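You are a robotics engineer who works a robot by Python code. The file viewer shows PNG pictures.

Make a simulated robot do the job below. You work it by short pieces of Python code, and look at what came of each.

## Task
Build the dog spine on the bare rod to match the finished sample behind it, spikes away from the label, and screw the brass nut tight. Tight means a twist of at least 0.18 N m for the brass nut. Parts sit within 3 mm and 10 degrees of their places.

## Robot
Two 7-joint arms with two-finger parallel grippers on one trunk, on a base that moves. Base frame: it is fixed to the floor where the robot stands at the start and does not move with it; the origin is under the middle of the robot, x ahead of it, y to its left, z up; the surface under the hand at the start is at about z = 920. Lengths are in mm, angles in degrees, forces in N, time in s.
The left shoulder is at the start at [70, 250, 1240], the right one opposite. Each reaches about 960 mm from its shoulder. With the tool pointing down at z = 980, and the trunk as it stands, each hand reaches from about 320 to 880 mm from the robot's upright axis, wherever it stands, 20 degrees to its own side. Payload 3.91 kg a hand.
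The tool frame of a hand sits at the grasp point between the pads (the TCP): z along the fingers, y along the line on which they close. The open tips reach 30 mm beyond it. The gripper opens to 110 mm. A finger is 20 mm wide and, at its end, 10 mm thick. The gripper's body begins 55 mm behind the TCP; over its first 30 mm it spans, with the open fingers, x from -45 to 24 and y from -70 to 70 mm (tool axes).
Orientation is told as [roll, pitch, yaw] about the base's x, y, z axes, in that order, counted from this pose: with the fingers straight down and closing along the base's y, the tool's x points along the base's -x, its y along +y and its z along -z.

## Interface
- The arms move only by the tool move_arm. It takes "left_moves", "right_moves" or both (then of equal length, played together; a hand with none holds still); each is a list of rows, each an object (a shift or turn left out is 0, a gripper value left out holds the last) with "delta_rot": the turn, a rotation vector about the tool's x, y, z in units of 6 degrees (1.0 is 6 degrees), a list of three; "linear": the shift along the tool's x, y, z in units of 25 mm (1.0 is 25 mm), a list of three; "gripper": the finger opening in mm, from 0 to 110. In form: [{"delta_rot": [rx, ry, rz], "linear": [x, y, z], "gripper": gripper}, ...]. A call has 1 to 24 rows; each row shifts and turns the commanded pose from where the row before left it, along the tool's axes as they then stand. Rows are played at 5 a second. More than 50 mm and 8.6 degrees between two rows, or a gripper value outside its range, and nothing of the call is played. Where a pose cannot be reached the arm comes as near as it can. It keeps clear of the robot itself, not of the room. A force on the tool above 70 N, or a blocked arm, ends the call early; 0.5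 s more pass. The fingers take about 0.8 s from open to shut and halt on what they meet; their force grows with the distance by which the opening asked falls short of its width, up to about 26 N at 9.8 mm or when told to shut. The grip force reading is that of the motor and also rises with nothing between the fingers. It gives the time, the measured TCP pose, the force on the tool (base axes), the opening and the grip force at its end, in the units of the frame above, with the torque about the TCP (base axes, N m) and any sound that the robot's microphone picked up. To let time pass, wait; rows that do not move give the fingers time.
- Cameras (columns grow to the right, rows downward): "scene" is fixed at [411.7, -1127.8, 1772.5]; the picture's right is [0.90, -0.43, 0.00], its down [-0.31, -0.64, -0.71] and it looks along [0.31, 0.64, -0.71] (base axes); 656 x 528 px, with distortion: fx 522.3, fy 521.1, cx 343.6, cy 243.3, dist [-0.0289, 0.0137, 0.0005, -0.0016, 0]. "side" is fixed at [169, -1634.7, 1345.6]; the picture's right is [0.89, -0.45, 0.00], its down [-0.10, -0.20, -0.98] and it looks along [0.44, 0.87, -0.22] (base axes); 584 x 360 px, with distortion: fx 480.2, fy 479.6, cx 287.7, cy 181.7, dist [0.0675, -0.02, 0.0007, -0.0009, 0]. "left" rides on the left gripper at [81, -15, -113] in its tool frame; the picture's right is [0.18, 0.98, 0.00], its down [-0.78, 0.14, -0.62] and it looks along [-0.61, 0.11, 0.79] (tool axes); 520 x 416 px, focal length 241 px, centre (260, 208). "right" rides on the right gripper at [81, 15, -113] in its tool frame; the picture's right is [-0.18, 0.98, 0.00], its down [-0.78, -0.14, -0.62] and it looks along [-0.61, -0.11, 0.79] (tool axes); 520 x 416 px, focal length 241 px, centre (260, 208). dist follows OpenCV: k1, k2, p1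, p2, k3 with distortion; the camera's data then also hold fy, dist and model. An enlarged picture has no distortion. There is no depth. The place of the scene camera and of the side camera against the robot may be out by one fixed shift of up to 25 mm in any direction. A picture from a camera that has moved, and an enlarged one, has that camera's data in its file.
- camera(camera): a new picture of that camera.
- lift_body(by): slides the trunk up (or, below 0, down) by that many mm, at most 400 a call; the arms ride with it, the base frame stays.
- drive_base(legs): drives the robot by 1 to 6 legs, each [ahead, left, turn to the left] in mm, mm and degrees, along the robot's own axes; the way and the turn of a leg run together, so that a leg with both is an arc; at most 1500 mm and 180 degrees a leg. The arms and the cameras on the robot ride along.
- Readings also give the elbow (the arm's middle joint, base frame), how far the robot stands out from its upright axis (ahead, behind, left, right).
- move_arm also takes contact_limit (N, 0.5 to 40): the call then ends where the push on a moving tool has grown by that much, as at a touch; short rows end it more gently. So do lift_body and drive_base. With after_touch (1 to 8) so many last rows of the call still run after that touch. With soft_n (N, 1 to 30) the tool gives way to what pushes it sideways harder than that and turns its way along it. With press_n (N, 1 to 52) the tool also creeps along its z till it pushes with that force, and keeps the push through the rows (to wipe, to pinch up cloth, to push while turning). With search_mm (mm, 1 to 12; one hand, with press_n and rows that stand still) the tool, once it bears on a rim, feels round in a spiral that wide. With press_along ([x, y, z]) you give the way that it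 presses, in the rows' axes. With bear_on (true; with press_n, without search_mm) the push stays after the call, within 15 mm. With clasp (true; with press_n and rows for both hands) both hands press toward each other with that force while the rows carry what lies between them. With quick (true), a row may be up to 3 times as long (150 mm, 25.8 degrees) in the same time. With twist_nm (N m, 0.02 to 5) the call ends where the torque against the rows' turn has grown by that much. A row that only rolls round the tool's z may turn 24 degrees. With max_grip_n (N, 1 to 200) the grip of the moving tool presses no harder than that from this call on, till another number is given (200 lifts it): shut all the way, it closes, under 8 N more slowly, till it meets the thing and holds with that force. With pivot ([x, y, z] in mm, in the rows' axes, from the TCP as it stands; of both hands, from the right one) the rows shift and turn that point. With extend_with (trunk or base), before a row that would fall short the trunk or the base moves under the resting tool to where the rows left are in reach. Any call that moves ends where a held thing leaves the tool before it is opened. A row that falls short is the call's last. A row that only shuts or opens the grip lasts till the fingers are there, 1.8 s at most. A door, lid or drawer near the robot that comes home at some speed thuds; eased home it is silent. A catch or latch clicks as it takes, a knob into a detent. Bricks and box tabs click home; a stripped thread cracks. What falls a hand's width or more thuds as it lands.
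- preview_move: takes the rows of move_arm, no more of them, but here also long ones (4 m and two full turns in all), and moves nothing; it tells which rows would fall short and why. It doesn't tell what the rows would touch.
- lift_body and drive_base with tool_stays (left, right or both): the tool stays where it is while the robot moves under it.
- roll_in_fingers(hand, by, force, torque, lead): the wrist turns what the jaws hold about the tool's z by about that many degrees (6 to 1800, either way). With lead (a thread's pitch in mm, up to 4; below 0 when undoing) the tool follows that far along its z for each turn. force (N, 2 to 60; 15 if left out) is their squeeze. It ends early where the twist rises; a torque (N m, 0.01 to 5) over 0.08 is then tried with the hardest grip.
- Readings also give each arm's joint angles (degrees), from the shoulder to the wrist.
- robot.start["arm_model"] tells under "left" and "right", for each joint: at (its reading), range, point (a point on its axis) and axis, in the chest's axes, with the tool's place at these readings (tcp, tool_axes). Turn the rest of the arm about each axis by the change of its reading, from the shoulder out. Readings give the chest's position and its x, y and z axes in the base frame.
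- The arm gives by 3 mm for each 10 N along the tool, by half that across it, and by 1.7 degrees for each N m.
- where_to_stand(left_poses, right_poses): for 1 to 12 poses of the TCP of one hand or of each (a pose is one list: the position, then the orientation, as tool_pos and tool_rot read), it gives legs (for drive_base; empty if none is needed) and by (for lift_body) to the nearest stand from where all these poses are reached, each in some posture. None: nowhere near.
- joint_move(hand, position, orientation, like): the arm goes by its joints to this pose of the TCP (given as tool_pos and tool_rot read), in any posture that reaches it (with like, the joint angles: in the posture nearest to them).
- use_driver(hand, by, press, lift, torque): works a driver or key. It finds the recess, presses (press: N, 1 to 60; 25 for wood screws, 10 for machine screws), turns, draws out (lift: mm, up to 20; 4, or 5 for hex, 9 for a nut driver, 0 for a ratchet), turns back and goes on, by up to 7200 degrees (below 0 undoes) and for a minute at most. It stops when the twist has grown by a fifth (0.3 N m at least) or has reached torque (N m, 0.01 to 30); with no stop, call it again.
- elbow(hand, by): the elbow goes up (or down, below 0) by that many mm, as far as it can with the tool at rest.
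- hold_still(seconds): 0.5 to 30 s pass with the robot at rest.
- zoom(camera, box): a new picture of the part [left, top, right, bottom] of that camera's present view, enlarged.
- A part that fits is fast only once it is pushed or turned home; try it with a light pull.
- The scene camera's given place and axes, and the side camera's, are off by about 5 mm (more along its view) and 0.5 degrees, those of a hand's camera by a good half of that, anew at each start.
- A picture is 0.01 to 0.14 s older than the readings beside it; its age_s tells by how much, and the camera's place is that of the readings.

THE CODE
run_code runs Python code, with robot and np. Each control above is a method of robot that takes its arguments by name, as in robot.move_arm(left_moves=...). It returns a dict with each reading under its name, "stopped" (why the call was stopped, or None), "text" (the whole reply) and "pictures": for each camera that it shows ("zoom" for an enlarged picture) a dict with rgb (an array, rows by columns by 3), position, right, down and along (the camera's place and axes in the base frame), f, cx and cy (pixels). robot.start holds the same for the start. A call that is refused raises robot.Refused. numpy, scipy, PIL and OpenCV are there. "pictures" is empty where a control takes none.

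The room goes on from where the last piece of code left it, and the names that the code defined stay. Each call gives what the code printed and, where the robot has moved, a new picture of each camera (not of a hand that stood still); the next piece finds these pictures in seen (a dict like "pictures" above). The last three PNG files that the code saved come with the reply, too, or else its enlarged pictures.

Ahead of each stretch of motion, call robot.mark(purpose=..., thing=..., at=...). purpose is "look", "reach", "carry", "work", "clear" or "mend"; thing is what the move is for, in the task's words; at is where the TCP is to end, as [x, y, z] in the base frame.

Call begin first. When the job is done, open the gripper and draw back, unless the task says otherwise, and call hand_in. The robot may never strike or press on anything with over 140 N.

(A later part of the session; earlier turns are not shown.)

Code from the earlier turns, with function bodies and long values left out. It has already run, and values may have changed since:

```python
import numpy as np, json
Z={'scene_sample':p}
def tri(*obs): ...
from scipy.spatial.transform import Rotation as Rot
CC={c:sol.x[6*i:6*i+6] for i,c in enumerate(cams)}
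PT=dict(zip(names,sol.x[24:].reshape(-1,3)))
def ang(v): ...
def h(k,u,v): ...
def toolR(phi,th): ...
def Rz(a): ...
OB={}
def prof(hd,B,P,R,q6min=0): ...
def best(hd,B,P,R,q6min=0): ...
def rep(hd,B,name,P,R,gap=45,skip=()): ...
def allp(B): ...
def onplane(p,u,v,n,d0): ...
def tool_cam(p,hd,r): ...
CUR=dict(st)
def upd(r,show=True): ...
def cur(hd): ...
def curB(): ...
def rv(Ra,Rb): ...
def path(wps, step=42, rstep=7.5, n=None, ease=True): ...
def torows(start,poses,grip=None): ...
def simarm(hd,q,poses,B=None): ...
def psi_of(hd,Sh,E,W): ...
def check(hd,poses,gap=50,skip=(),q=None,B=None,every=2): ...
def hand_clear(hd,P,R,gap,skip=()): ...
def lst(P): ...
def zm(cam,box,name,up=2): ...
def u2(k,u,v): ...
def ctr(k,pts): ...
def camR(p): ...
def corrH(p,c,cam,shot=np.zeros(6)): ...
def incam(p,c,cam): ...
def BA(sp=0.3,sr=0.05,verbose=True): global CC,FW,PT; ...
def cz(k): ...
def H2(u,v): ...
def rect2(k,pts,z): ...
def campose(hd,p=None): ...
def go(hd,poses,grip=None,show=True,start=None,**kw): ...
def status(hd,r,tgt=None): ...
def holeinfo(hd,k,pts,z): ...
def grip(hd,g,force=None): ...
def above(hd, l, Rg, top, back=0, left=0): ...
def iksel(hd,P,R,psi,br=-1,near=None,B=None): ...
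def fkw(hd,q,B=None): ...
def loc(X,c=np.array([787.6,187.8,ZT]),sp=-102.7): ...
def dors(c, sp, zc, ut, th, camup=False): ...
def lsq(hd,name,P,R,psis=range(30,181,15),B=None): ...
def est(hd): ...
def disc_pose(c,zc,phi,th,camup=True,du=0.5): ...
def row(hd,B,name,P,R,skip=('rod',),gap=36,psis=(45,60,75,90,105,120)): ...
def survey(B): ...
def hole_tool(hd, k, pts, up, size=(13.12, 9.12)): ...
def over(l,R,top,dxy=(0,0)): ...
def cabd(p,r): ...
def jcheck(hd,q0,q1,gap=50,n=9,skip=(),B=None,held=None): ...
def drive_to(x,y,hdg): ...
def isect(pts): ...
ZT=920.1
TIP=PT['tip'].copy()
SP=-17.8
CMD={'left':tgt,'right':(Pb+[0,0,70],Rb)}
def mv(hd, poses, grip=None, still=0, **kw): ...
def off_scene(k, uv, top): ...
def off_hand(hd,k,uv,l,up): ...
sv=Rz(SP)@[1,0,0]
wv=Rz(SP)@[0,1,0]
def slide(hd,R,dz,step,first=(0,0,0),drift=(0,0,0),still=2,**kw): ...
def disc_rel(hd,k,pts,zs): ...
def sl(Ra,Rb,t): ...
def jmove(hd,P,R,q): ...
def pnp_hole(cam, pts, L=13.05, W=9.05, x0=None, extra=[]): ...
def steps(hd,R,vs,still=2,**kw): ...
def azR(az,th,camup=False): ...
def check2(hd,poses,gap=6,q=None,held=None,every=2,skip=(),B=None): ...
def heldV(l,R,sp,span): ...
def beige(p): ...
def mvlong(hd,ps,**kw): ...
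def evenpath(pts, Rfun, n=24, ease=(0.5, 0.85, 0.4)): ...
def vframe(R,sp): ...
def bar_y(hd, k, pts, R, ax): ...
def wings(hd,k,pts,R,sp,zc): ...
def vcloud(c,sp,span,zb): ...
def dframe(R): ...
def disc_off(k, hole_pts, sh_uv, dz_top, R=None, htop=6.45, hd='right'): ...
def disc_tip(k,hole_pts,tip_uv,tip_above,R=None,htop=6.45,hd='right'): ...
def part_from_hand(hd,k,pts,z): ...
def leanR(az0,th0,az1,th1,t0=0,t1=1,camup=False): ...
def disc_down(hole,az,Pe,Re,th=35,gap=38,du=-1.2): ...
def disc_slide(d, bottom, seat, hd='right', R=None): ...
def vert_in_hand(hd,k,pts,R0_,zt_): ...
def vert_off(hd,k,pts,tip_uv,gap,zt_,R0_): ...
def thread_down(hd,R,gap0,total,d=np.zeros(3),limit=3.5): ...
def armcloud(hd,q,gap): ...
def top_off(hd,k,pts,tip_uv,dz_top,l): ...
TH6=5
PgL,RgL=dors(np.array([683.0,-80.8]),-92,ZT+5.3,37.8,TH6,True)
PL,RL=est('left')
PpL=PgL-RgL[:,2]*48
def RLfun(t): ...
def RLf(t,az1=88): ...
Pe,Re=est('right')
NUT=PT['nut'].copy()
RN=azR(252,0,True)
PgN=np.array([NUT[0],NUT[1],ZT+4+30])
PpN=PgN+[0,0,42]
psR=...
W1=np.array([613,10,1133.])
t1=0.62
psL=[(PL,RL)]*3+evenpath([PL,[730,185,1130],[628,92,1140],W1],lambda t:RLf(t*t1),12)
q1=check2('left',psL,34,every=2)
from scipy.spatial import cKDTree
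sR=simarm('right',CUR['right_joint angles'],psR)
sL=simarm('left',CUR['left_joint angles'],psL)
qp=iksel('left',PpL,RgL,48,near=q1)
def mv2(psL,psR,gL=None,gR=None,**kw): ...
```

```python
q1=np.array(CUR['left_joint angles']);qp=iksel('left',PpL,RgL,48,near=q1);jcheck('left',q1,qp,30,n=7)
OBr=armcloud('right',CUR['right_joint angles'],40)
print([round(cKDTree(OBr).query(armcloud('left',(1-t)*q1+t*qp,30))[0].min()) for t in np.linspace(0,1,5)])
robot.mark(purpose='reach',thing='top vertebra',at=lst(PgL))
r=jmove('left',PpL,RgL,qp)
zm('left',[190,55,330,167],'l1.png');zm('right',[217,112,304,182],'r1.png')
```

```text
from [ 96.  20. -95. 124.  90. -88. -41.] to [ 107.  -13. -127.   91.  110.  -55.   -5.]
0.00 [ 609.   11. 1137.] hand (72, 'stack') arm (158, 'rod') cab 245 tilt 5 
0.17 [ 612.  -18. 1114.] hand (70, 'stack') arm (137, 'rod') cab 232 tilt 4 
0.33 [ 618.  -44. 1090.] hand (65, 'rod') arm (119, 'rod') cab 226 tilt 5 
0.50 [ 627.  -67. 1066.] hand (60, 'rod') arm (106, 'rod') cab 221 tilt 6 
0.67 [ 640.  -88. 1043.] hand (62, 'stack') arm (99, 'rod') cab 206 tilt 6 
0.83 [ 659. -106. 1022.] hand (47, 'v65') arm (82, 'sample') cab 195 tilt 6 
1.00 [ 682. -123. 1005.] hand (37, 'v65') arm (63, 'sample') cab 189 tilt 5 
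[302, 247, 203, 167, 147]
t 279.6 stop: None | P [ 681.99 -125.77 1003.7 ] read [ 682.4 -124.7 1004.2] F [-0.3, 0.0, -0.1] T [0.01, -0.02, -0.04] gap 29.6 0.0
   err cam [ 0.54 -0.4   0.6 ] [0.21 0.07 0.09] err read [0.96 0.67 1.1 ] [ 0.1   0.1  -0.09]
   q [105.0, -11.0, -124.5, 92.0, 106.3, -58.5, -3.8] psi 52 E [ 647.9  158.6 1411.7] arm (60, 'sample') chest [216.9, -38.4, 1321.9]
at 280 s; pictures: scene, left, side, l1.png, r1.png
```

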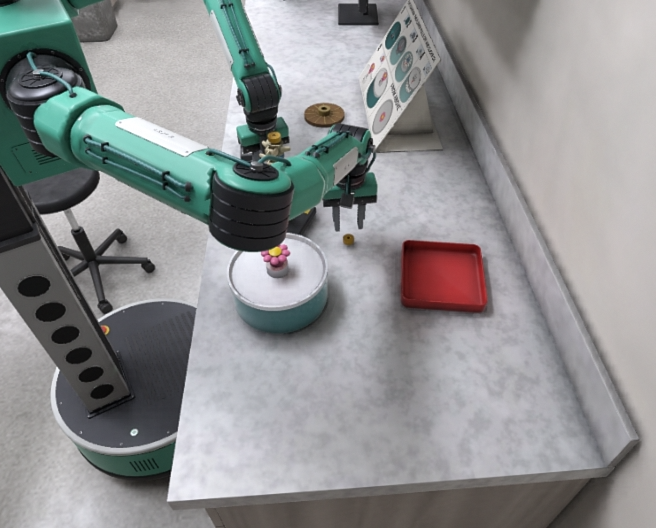

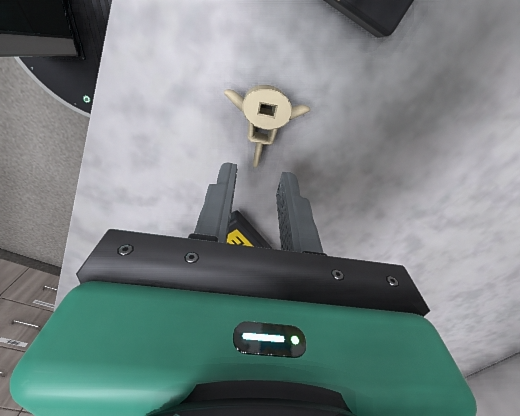

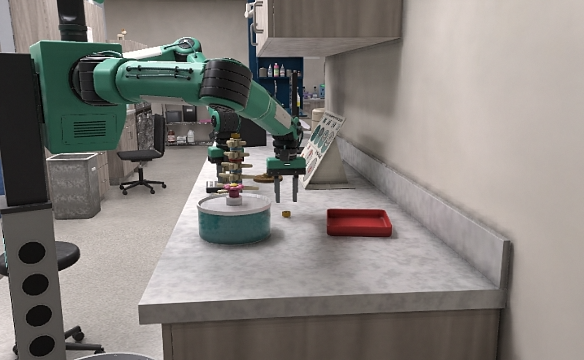

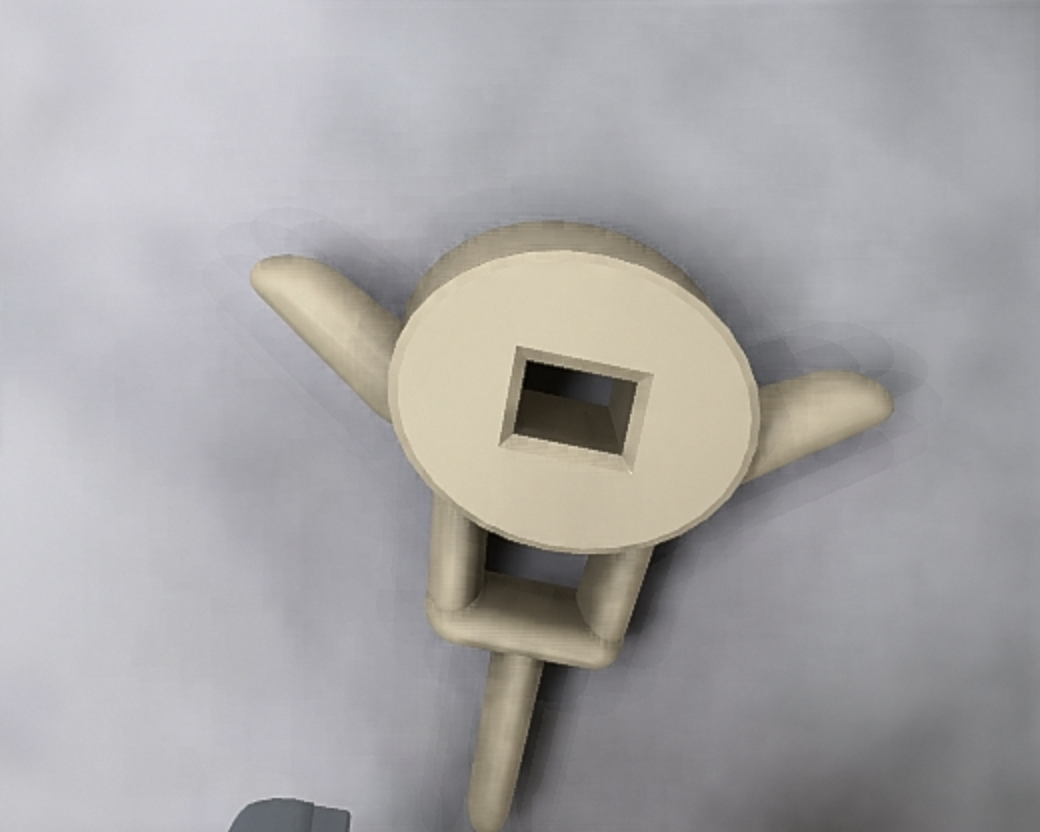

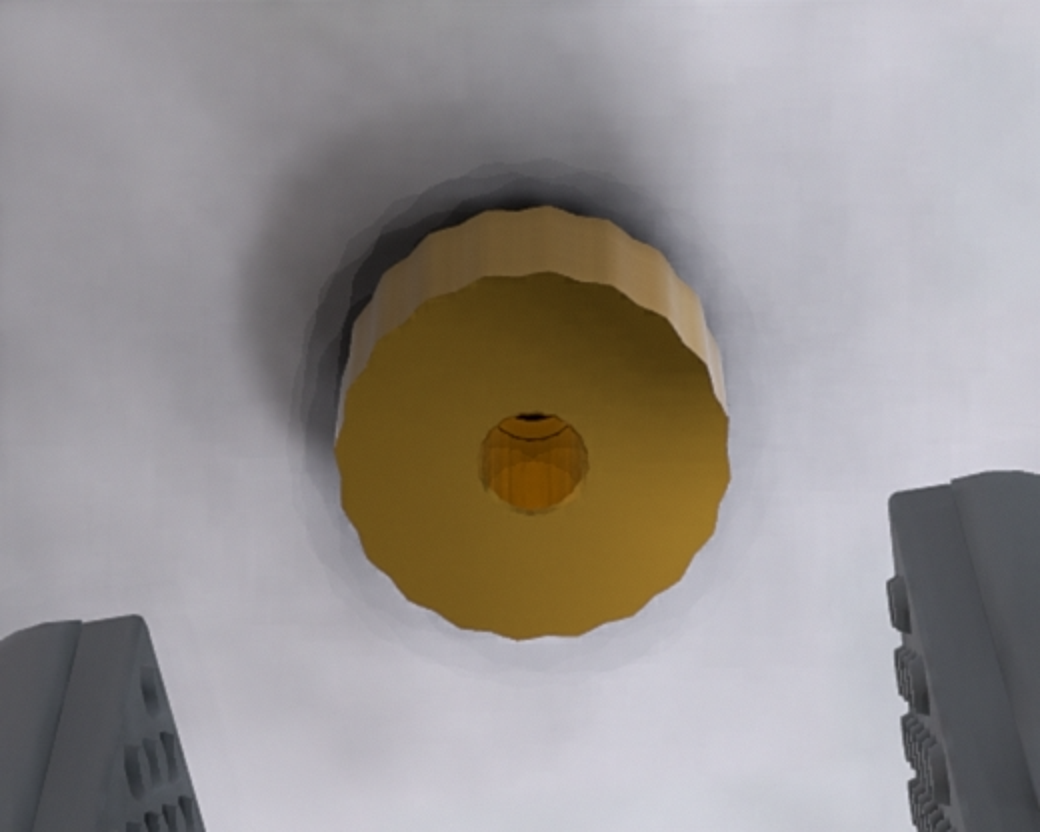

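```python
pts=[(517,346),(654,374),(632,473),(499,446)]
holeL,PeL,ReL=part_from_hand('left','l1.png',pts,946.7)
camL=incam(Z['l1.png'],CC['L'],'L');upL=ReL.T@[0,0,1]
wa=PeL+ReL@onplane(camL,*H2(250,276),upL,933.5-PeL[2]);wb=PeL+ReL@onplane(camL,*H2(894,406),upL,933.5-PeL[2]);print(ang(wb-wa),np.linalg.norm(wb-wa))
PeR,ReR=est('right');camR_=incam(Z['r1.png'],CC['R'],'R');upR=ReR.T@[0,0,1]
for z in (934.8,935.8):
    nc=PeR+ReR@onplane(camR_,*H2(534,463),upR,z-PeR[2]);e1=PeR+ReR@onplane(camR_,*H2(334,448),upR,z-PeR[2]);e2=PeR+ReR@onplane(camR_,*H2(731,478),upR,z-PeR[2]);print(nc,np.linalg.norm(e1-e2))
print(tri(h('s8.png',671,517),h('sd8.png',595,265)))
p=cz('sd8.png');s=(NUT-p['position'])@p['along']/p['f']/2;print('diam',(720-468)*s,'knurl',(405-299)*s/np.cos(np.radians(16.5)))
PgL,RgL=dors(holeL,-92,ZT+5.3,37.8,TH6,True)
R6=azR(162.2,TH6,True);l6=R6.T@Rz(SP)@np.array([-40.4,0,-8.5])
Pa,_=over(l6,R6,TIP[2]+26.6+11);Pb=Pa-36*wv+[0,0,3];Pl,_=over(l6,R6,1120+26.7)
q=check2('left',[(PpL,RgL),(PgL,RgL)],22,every=1)
OB65=OB.pop('v65')
psC=evenpath([PgL,PgL+[0,0,50],[692,-118,1100],[722,-75,1185],Pb,Pa],leanR(88,TH6,162.2,TH6,0.25,0.95,True),16)
q=check2('left',psC,6,q=q,held=heldV(l6,R6,SP,65),every=1)
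q=check2('left',path([(Pa,R6),(Pl,R6)],step=20),q=q,every=3,skip=('rod',))
```

```text
hole [683.47 -80.76 946.7 ] size 13.15 9.1 dirs -2.6 -92.8
-2.304748011517343 65.92992310310025
[ 776.7  -388.31  934.8 ] 25.9374986874159
[ 776.49 -388.73  935.8 ] 25.78850223134845
(array([ 777.05, -388.52,  935.1 ]), [0.08488750342667602, 0.08488750342663527])
diam 25.81733009733946 knurl 11.326081641397158
0 [ 681. -125. 1003.] hand (35, 'v65') arm (60, 'sample') cab 190 E psi 52 [ 104  -11 -125   91  106  -59   -5] err 0.0 
1 [ 682. -121.  955.] hand (10, 'v65') arm (52, 'sample') cab 191 E psi 52 [ 100  -13 -128   89  103  -55   -4] err 0.0 
rows 16 largest step [24.91  7.19]
0 [ 682. -121.  968.] hand (38, 'stack') arm (53, 'sample') cab 190 E psi 52 [ 101  -12 -128   89  104  -56   -4] err 0.0 part 53 rodbase
1 [ 682. -121.  993.] hand (44, 'stack') arm (60, 'sample') cab 190 E psi 52 [ 103  -11 -126   91  106  -58   -4] err 0.0 part 41 stack
2 [ 682. -121. 1018.] hand (54, 'sample') arm (69, 'sample') cab 191 E psi 52 [ 106  -10 -124   92  107  -59   -5] err 0.0 part 36 stack
3 [ 684. -121. 1042.] hand (59, 'sample') arm (81, 'sample') cab 194 F psi 52 [ 108   -9 -122   93  109  -61   -6] err 0.0 part 38 stack
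4 [ 687. -120. 1067.] hand (62, 'sample') arm (96, 'sample') cab 180 W psi 52 [ 110   -8 -121   93  112  -63   -2] err 0.0 part 45 stack
5 [ 691. -119. 1092.] hand (67, 'sample') arm (114, 'sample') cab 157 W psi 52 [ 112   -7 -119   93  115  -64    3] err 0.0 part 52 stack
6 [ 695. -115. 1116.] hand (78, 'sample') arm (136, 'sample') cab 136 W psi 51 [ 114   -6 -118   92  118  -66    8] err 0.0 part 56 stack
7 [ 702. -108. 1139.] hand (91, 'stack') arm (160, 'sample') cab 116 W psi 51 [ 116   -5 -118   92  120  -67   13] err 0.0 part 57 stack
8 [ 709.  -97. 1160.] hand (84, 'stack') arm (185, 'rod') cab 99 W psi 50 [ 118   -3 -118   92  123  -68   17] err 0.0 part 54 stack
9 [ 718.  -82. 1178.] hand (80, 'stack') arm (193, 'rod') cab 85 W psi 49 [ 120   -1 -118   92  125  -69   22] err 0.0 part 55 stack
10 [ 728.  -64. 1192.] hand (77, 'stack') arm (197, 'rod') cab 75 W psi 49 [ 122    1 -119   92  127  -70   26] err 0.0 part 55 rod
11 [ 737.  -43. 1202.] hand (67, 'rod') arm (198, 'rod') cab 68 W psi 48 [ 123    3 -120   92  128  -70   30] err 0.0 part 39 rod
12 [ 746.  -21. 1209.] hand (50, 'rod') arm (198, 'rod') cab 65 W psi 48 [ 124    6 -122   92  130  -70   34] err 0.0 part 26 rod
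13 [ 754.    2. 1211.] hand (37, 'rod') arm (195, 'rod') cab 65 W psi 47 [ 125    8 -124   93  130  -70   38] err 0.0 part 17 rod
14 [ 761.   22. 1209.] hand (34, 'rod') arm (192, 'rod') cab 66 W psi 47 [ 125   10 -125   93  130  -69   40] err 0.0 part 5 rod
15 [ 764.   32. 1208.] hand (33, 'rod') arm (190, 'rod') cab 68 W psi 47 [ 125   11 -125   93  130  -69   39] err 0.0 part 2 rod
0 [ 764.   32. 1197.] hand (50, 'stack') arm (180, 'rod') cab 72 W psi 47 [ 124   11 -126   94  129  -68   39] err 0.0 
3 [ 764.   32. 1155.] hand (13, 'stack') arm (139, 'rod') cab 96 W psi 47 [ 121   10 -128   94  127  -64   40] err 0.0
at 280 s; pictures: none, as the robot has not moved
```

```python
CMD['left']=(PeL,ReL);CMD['right']=(PeR,ReR)
PgL,RgL=dors(holeL,-92.5,ZT+5.6,37.8,TH6,True)
PgN=np.array([776.75,-388.45,ZT+6+30])
fr=((0.35,0.3),(0.7,0.6),(0.92,0.85),(1,1))
psL=[(PeL+(PgL-PeL)*np.array([a_,a_,b_]),sl(ReL,RgL,a_)) for a_,b_ in fr]
psR=[(PeR+(PgN-PeR)*np.array([a_,a_,b_]),sl(ReR,RN,a_)) for a_,b_ in fr]
r=mv2(psL,psR,gL=[26,22,20,20],gR=38,contact_limit=5)
zm('left',[180,70,360,214],'l2.png');zm('right',[200,125,330,229],'r2.png');zm('side',[256,193,316,229],'sd8.png')
```

```text
t 282.2 stop: None | P [ 680.86 -122.39  955.92] read [ 680.3 -121.5  954.6] F [0.3, 0.2, -0.1] T [0.01, -0.01, -0.02] gap 19.9 0.0
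   err cam [-0.84 -1.26  0.33] [0.18 0.11 0.24] err read [-1.41 -0.37 -0.99] [0.1  0.1  0.21]
   q [95.9, -9.0, -122.9, 90.0, 96.6, -61.5, -1.8] psi 60 E [ 656.1  170.6 1349.1] arm (50, 'sample') chest [217.9, -38.4, 1318.8]
t 282.2 stop: None | P [ 776.94 -388.72  955.69] read [ 775.6 -388.7  956.3] F [0.2, 0.3, -0.1] T [-0.02, -0.03, 0.05] gap 37.4 0.0
   err cam [ 0.19 -0.27 -0.41] [ 0.18  0.05 -0.11] err read [-1.15 -0.25  0.2 ] [ 0.13  0.06 -0.1 ]
   q [86.2, 64.5, -111.2, 103.2, 82.2, -66.3, -26.5] psi 74 E [ 519.5 -615.4 1299.8] arm (77, 'sample') chest [217.9, -38.4, 1318.8]
at 282 s; pictures: scene, right, left, side, l2.png, r2.png, sd8.png
```

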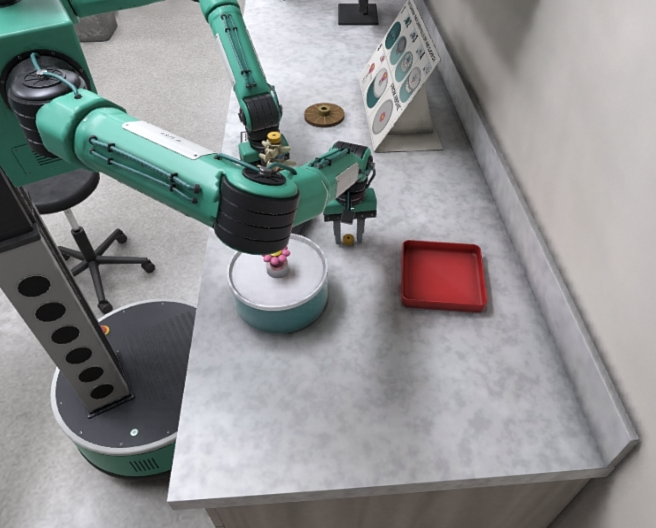

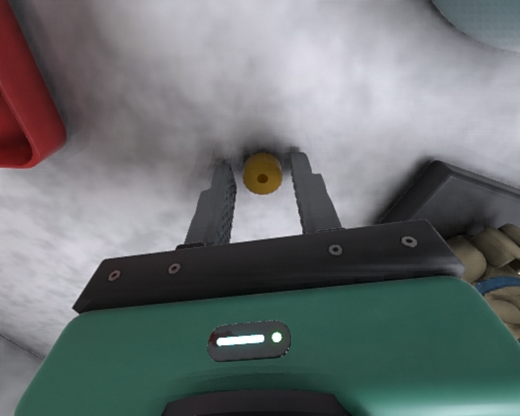

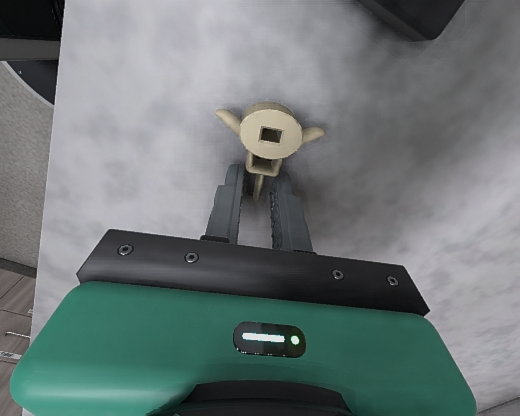

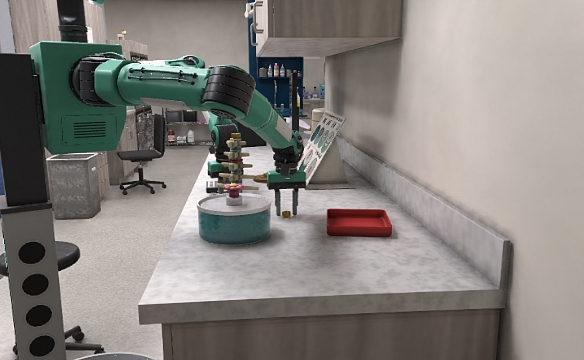

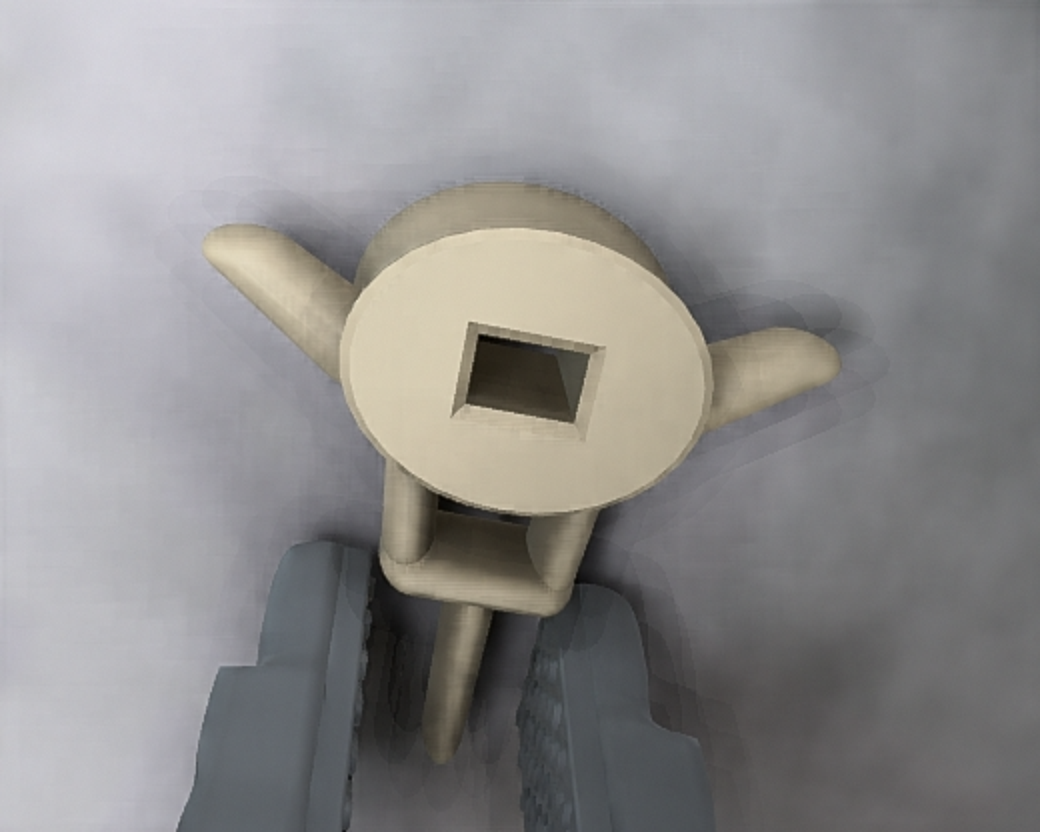

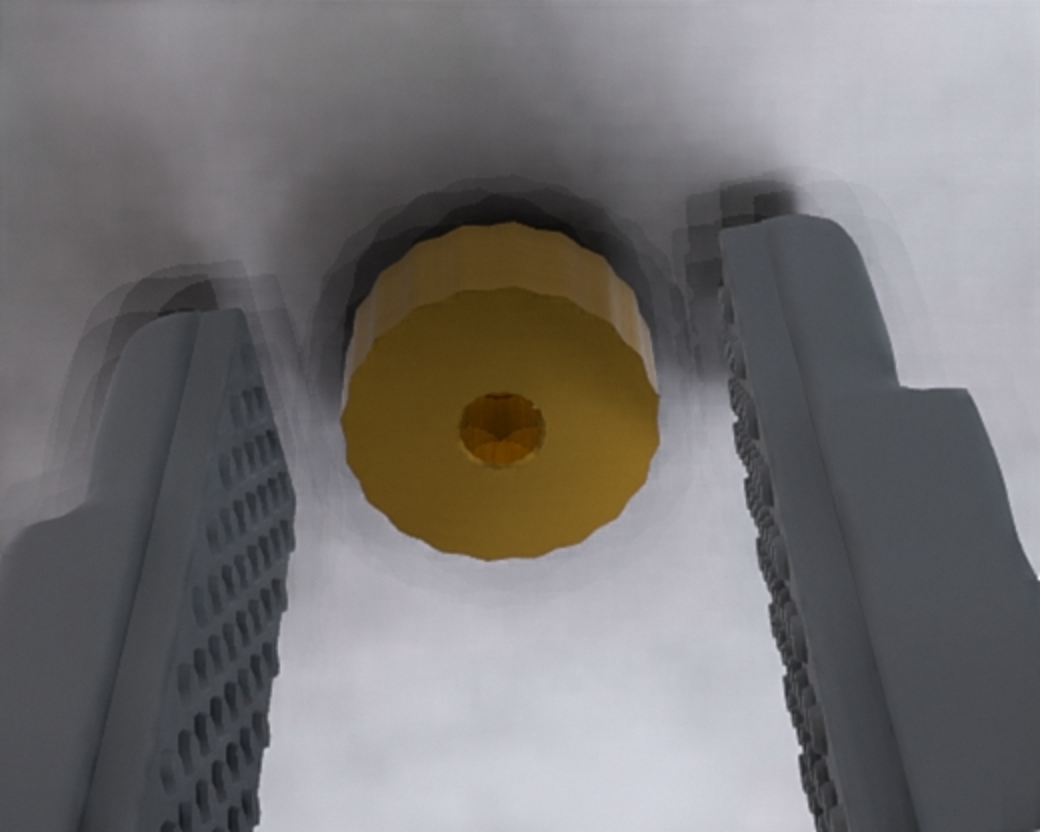

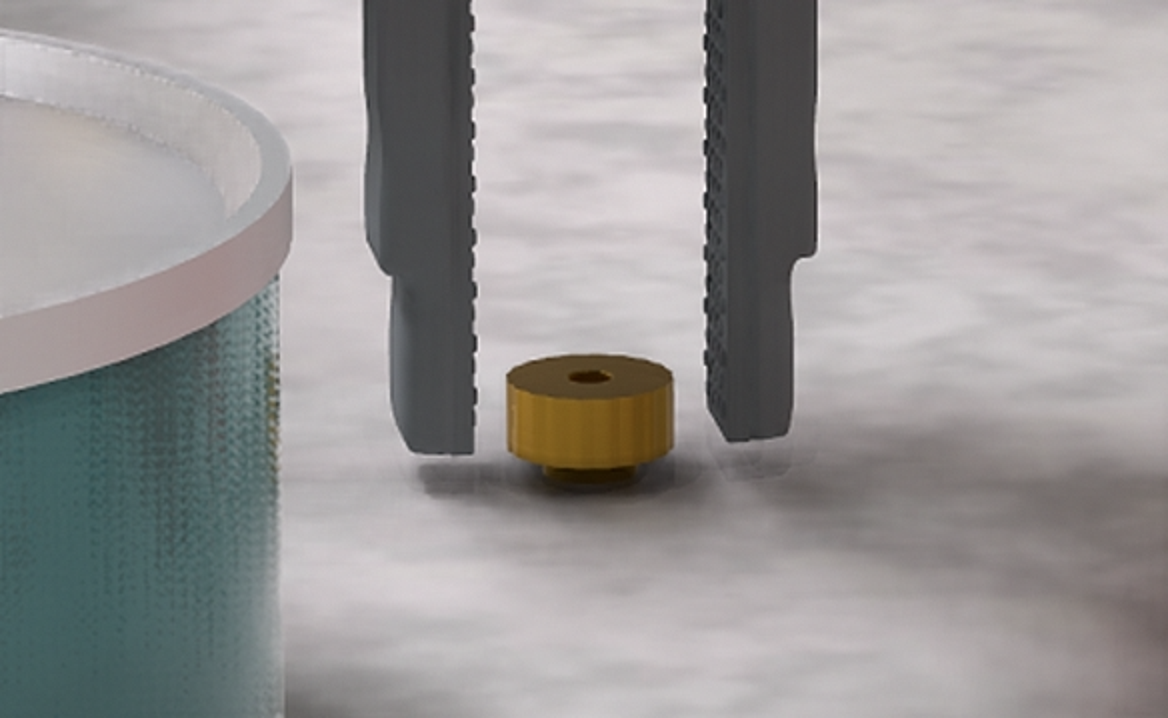

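```python
import inspect
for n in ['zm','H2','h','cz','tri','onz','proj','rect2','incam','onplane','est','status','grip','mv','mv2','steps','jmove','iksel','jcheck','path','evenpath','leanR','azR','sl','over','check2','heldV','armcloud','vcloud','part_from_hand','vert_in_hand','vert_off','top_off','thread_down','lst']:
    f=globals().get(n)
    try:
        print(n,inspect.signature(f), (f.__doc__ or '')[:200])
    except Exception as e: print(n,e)
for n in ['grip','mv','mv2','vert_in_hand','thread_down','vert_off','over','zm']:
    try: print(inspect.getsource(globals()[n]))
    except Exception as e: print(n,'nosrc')
print(l6,TH6,est('left'),est('right'))
```

```text
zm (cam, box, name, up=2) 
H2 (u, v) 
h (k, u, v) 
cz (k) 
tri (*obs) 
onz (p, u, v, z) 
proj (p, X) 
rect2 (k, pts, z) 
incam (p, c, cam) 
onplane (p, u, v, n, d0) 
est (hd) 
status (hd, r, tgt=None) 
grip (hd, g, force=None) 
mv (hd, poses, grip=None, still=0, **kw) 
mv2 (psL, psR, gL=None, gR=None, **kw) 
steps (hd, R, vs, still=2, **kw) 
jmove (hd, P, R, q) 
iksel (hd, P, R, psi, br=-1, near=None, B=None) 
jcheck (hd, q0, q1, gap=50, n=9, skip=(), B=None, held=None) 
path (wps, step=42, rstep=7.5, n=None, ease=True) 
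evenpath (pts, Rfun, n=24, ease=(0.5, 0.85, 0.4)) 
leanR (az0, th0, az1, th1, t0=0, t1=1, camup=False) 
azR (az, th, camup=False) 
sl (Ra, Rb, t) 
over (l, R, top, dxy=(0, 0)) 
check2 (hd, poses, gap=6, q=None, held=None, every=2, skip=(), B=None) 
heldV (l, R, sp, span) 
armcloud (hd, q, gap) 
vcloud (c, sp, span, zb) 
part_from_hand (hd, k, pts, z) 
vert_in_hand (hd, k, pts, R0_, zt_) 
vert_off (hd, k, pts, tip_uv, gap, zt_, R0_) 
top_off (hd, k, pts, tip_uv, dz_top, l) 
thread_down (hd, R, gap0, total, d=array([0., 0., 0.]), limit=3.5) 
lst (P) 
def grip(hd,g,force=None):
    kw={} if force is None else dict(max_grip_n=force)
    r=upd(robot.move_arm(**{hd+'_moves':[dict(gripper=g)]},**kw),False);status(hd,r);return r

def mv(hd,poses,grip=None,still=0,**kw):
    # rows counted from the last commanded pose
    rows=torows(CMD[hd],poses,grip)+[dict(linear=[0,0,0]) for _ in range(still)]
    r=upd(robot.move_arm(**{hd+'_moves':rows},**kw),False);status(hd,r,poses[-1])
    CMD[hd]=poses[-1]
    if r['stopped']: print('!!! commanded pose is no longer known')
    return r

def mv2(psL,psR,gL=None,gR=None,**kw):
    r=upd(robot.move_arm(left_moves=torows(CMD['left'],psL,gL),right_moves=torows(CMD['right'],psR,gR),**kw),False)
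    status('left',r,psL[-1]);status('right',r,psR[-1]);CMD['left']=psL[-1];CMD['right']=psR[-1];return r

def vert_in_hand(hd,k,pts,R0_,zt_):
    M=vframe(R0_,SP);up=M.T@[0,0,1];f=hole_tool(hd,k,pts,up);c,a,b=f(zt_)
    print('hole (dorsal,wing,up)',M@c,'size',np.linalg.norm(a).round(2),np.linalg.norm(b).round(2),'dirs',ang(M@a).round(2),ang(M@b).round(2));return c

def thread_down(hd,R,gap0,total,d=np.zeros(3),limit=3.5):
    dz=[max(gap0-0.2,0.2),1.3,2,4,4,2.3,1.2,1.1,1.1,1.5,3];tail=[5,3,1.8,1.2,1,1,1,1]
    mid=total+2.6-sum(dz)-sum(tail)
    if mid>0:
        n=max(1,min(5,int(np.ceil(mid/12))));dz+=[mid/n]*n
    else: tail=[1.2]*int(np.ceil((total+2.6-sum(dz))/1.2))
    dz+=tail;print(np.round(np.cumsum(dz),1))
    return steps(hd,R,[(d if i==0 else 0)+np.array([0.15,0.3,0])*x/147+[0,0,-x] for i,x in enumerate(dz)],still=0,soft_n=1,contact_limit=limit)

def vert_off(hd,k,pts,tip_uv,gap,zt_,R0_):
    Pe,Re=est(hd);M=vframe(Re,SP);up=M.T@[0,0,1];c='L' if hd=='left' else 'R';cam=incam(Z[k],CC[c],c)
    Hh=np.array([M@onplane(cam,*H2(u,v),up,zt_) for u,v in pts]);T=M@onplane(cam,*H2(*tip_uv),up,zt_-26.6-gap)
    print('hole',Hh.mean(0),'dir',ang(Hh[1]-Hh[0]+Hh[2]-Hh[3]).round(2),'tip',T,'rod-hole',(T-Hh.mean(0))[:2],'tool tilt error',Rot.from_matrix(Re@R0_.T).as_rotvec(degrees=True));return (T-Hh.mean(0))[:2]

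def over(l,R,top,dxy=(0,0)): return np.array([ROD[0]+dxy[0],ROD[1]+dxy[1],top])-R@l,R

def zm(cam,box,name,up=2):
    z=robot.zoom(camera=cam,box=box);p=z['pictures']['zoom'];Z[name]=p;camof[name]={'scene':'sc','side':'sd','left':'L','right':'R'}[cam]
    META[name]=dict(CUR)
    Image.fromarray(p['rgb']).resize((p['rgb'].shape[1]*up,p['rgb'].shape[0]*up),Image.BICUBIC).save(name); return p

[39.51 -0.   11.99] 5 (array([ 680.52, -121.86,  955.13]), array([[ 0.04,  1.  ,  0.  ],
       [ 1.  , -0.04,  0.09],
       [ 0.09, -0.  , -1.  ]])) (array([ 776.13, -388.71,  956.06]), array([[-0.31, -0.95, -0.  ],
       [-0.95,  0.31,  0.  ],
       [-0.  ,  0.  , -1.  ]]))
at 282 s; pictures: none, as the robot has not moved
```

```python
zm('right',[200,125,330,229],'r2.png')
zm('left',[205,85,335,189],'l2.png')
```

```text
at 282 s; pictures: r2.png, l2.png
```

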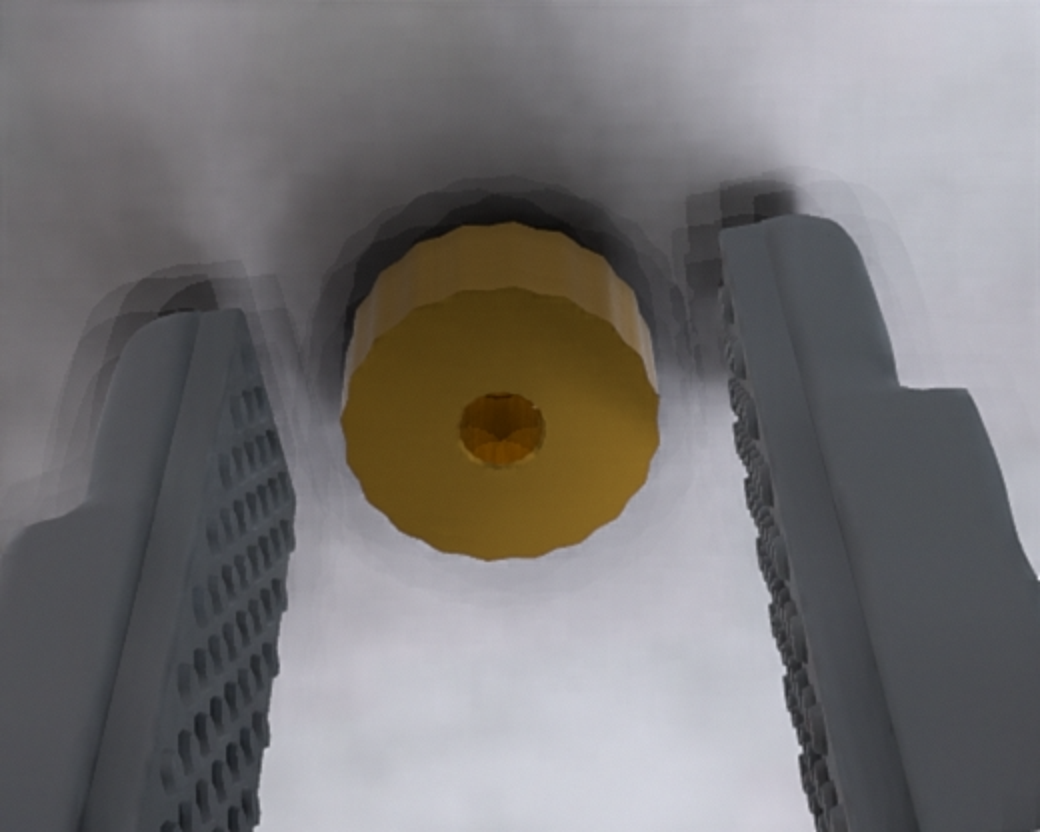

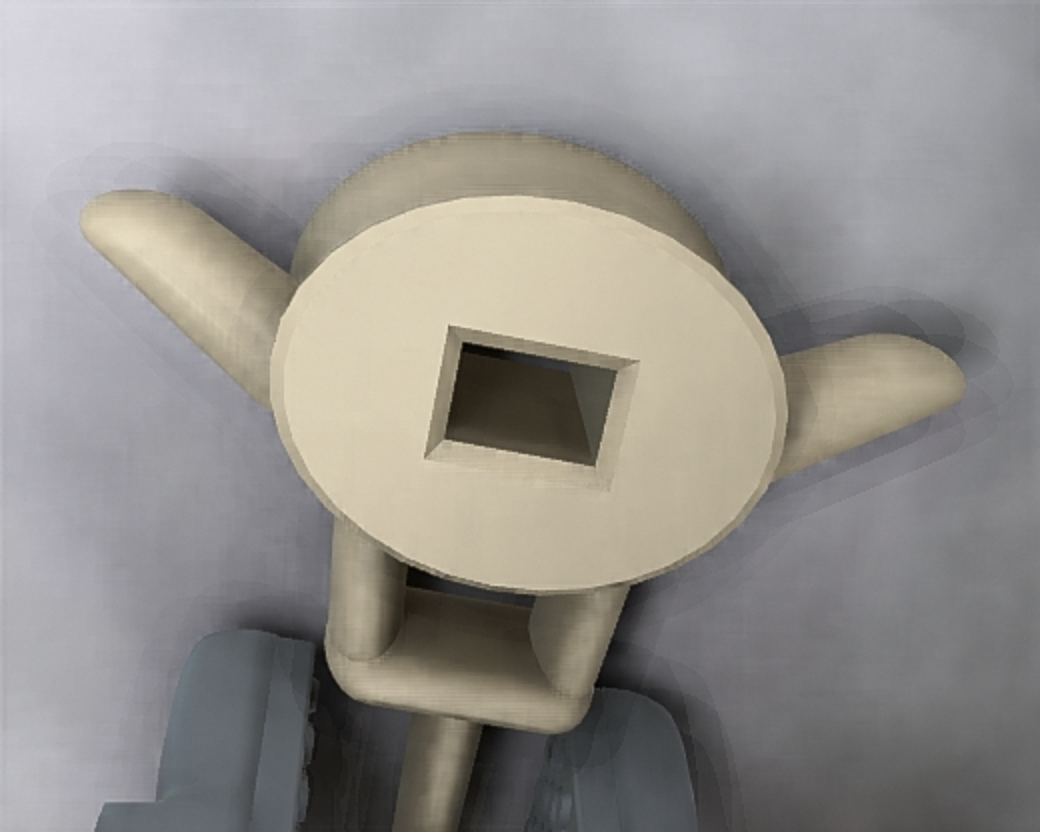

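```python
cam=incam(Z['r2.png'],CC['R'],'R')
Pe,Re=est('right')
for d in (20,20.95,22):
    c=onplane(cam,*H2(502,430),np.array([0,0,1.]),d)
    pts=[(342,420),(660,408),(490,288),(497,561)]
    Q=np.array([onplane(cam,*H2(*p),np.array([0,0,1.]),d) for p in pts])
    print(d,c,np.linalg.norm(Q-c,axis=1),Q.mean(0))
# finger tips' corners
for p in [(238,310),(722,232)]:
    print(onplane(cam,*H2(*p),np.array([0,0,1.]),30))
c6=vert_in_hand('left','l2.png',[(449,324),(640,360),(609,490),(424,459)],azR(162.2,TH6,True),946.7-est('left')[0][2])
```

```text
20 [ 0.53  0.44 20.  ] [12.78 12.68 12.57 12.8 ] [ 1.26  0.17 20.  ]
20.95 [-0.04  0.35 20.95] [12.87 12.77 12.66 12.89] [ 0.69  0.08 20.95]
22 [-0.67  0.26 22.  ] [12.98 12.87 12.76 12.99] [ 0.07 -0.02 22.  ]
[  9.6  -19.96  30.  ]
[ 9.61 19.93 30.  ]
hole (dorsal,wing,up) [-40.33   0.69  -8.43] size 13.11 9.18 dirs 90.1 -0.24
at 282 s; pictures: none, as the robot has not moved
```

```python
robot.mark(purpose="reach",thing="smallest vertebra and brass nut",at=[680.5,-121.9,955.1])
r=upd(robot.move_arm(left_moves=[dict(gripper=0)],right_moves=[dict(gripper=0)],max_grip_n=25),False)
status('left',r);status('right',r)
zm('side',[205,105,245,135],'s1.png')
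zm('right',[200,125,330,229],'r3.png')
zm('left',[205,85,335,189],'l3.png')
```

```text
t 282.7 stop: None | P [ 680.71 -121.98  954.3 ] read [ 680.4 -122.   954.5] F [-0.4, -0.1, 0.3] T [-0.02, 0.01, -0.01] gap 3.9 26.1
   q [96.0, -9.1, -122.9, 90.3, 96.2, -61.2, -1.3] psi 60 E [ 658.9  175.5 1351.5] arm (49, 'rod') chest [218.0, -38.6, 1318.8]
t 282.7 stop: None | P [ 776.71 -389.21  955.12] read [ 776.4 -390.   955.4] F [-0.1, 0.7, 0.0] T [0.03, -0.02, 0.0] gap 25.2 25.9
   q [86.2, 64.5, -111.2, 103.0, 82.3, -66.2, -26.6] psi 74 E [ 522.4 -615.3 1298.4] arm (77, 'sample') chest [218.0, -38.6, 1318.8]
at 283 s; pictures: scene, right, left, side, s1.png, r3.png, l3.png
```

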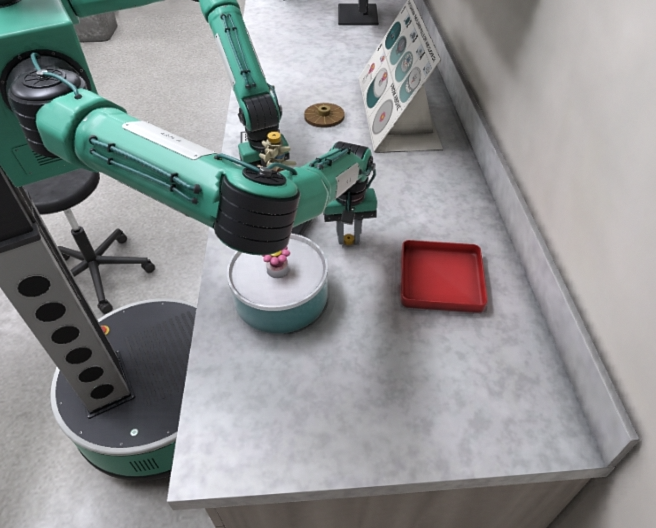

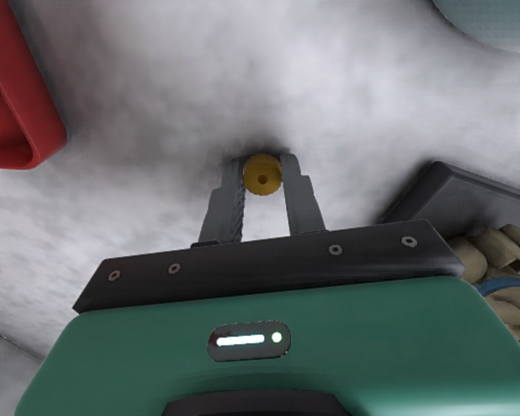

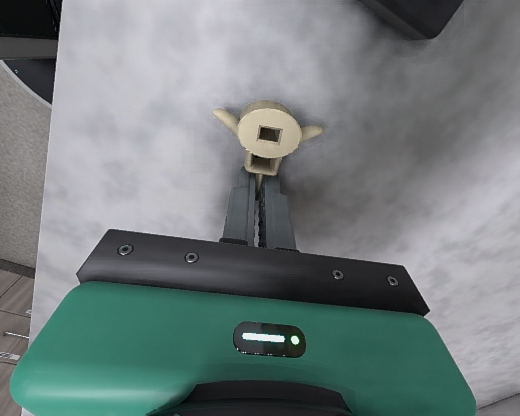

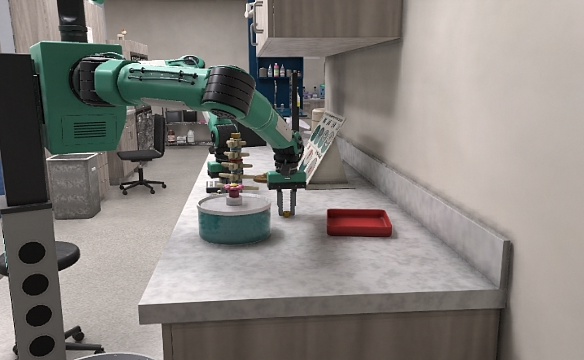

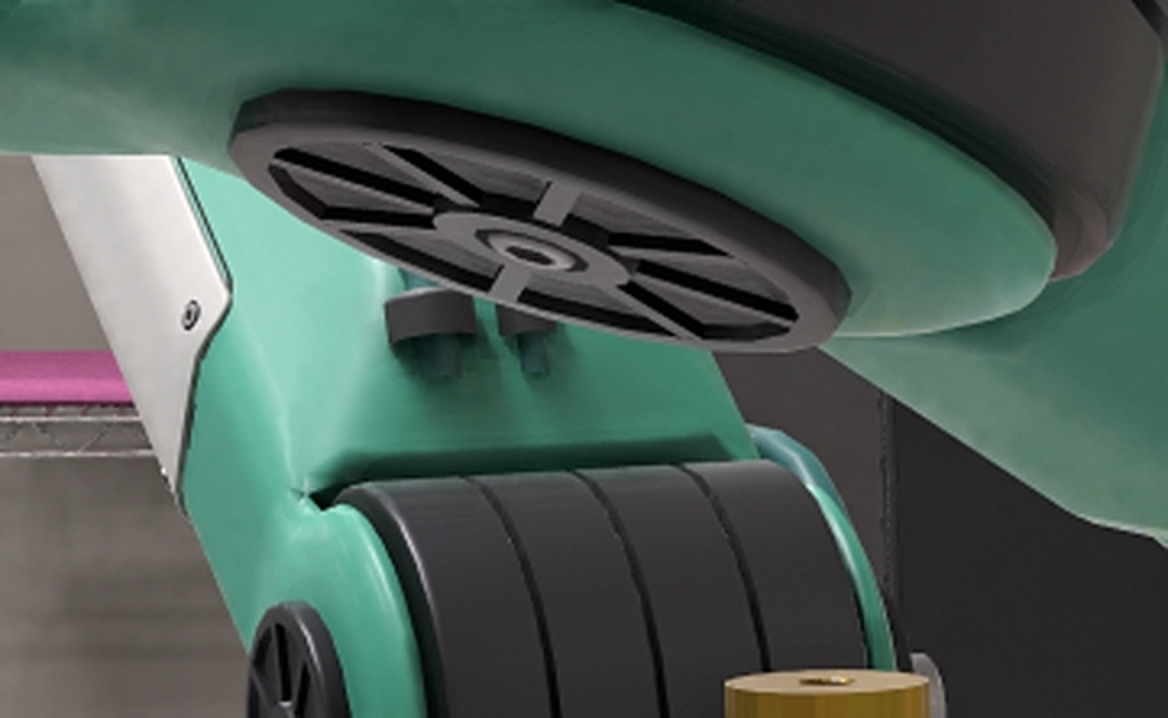

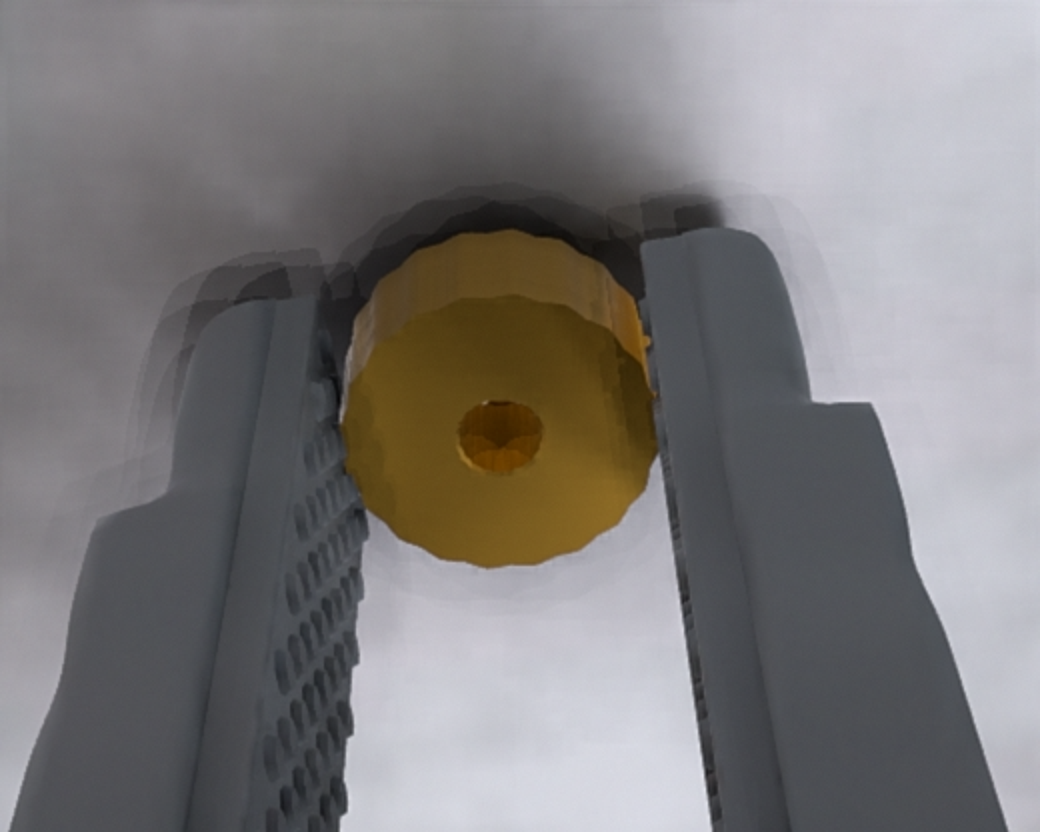

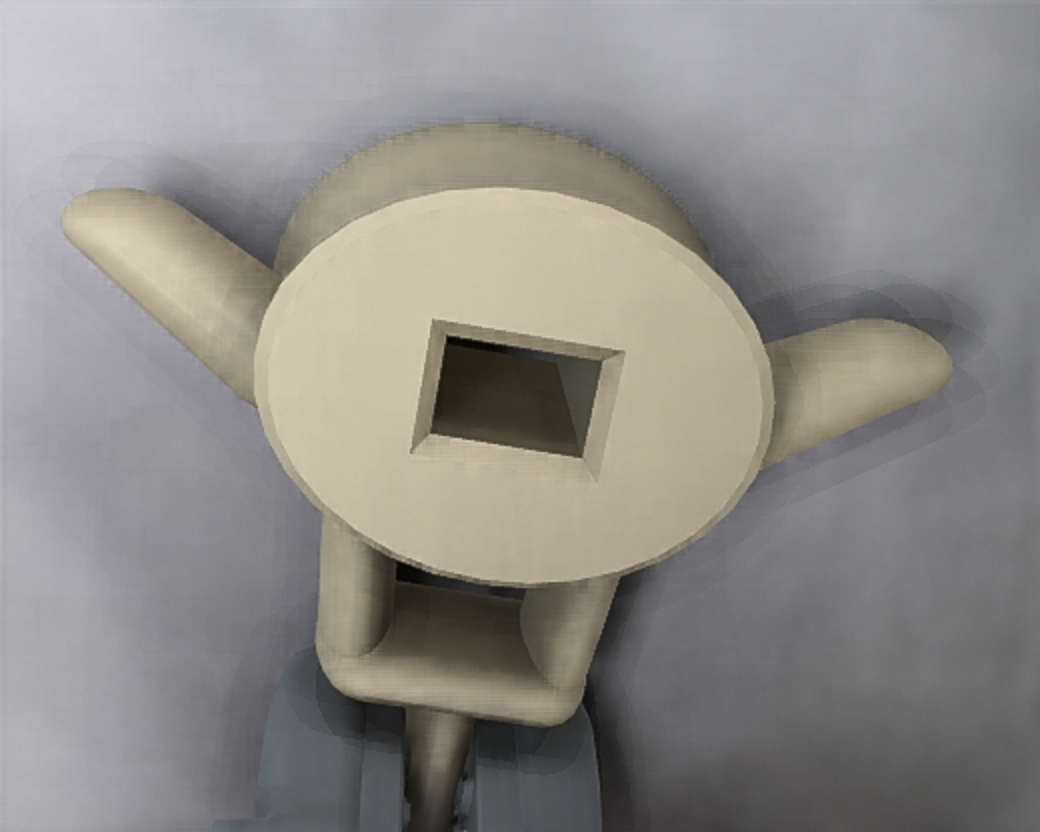

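```python
Pe,Re=est('left');print(Pe,Rot.from_matrix(Re@RgL.T).as_rotvec(degrees=True))
R6=azR(162.2,TH6,True)
l6=vert_in_hand('left','l3.png',[(432,319),(625,350),(597,481),(411,454)],R6,946.7-Pe[2])
PeR,ReR=est('right');print(PeR,Rot.from_matrix(ReR@RN.T).as_rotvec(degrees=True))
cam=incam(Z['r3.png'],CC['R'],'R')
ln=onplane(cam,*H2(500.5,437),np.array([0,0,1.]),PeR[2]-935.1);print('nut top centre in tool',ln)
print(sv,wv,list(OB))
```

```text
[ 680.52 -121.99  954.42] [-0.03 -0.29  0.17]
hole (dorsal,wing,up) [-40.84  -0.44  -7.72] size 13.05 9.09 dirs 91.5 1.03
[ 776.52 -389.68  955.29] [ 0.26  0.15 -0.07]
nut top centre in tool [-0.21  0.2  20.19]
[ 0.95 -0.31  0.  ] [0.31 0.95 0.  ] ['sample', 'flower', 'rod', 'rodbase', 'tray', 'wheel', 'sign', 'nut', 'stack']
at 283 s; pictures: none, as the robot has not moved
```

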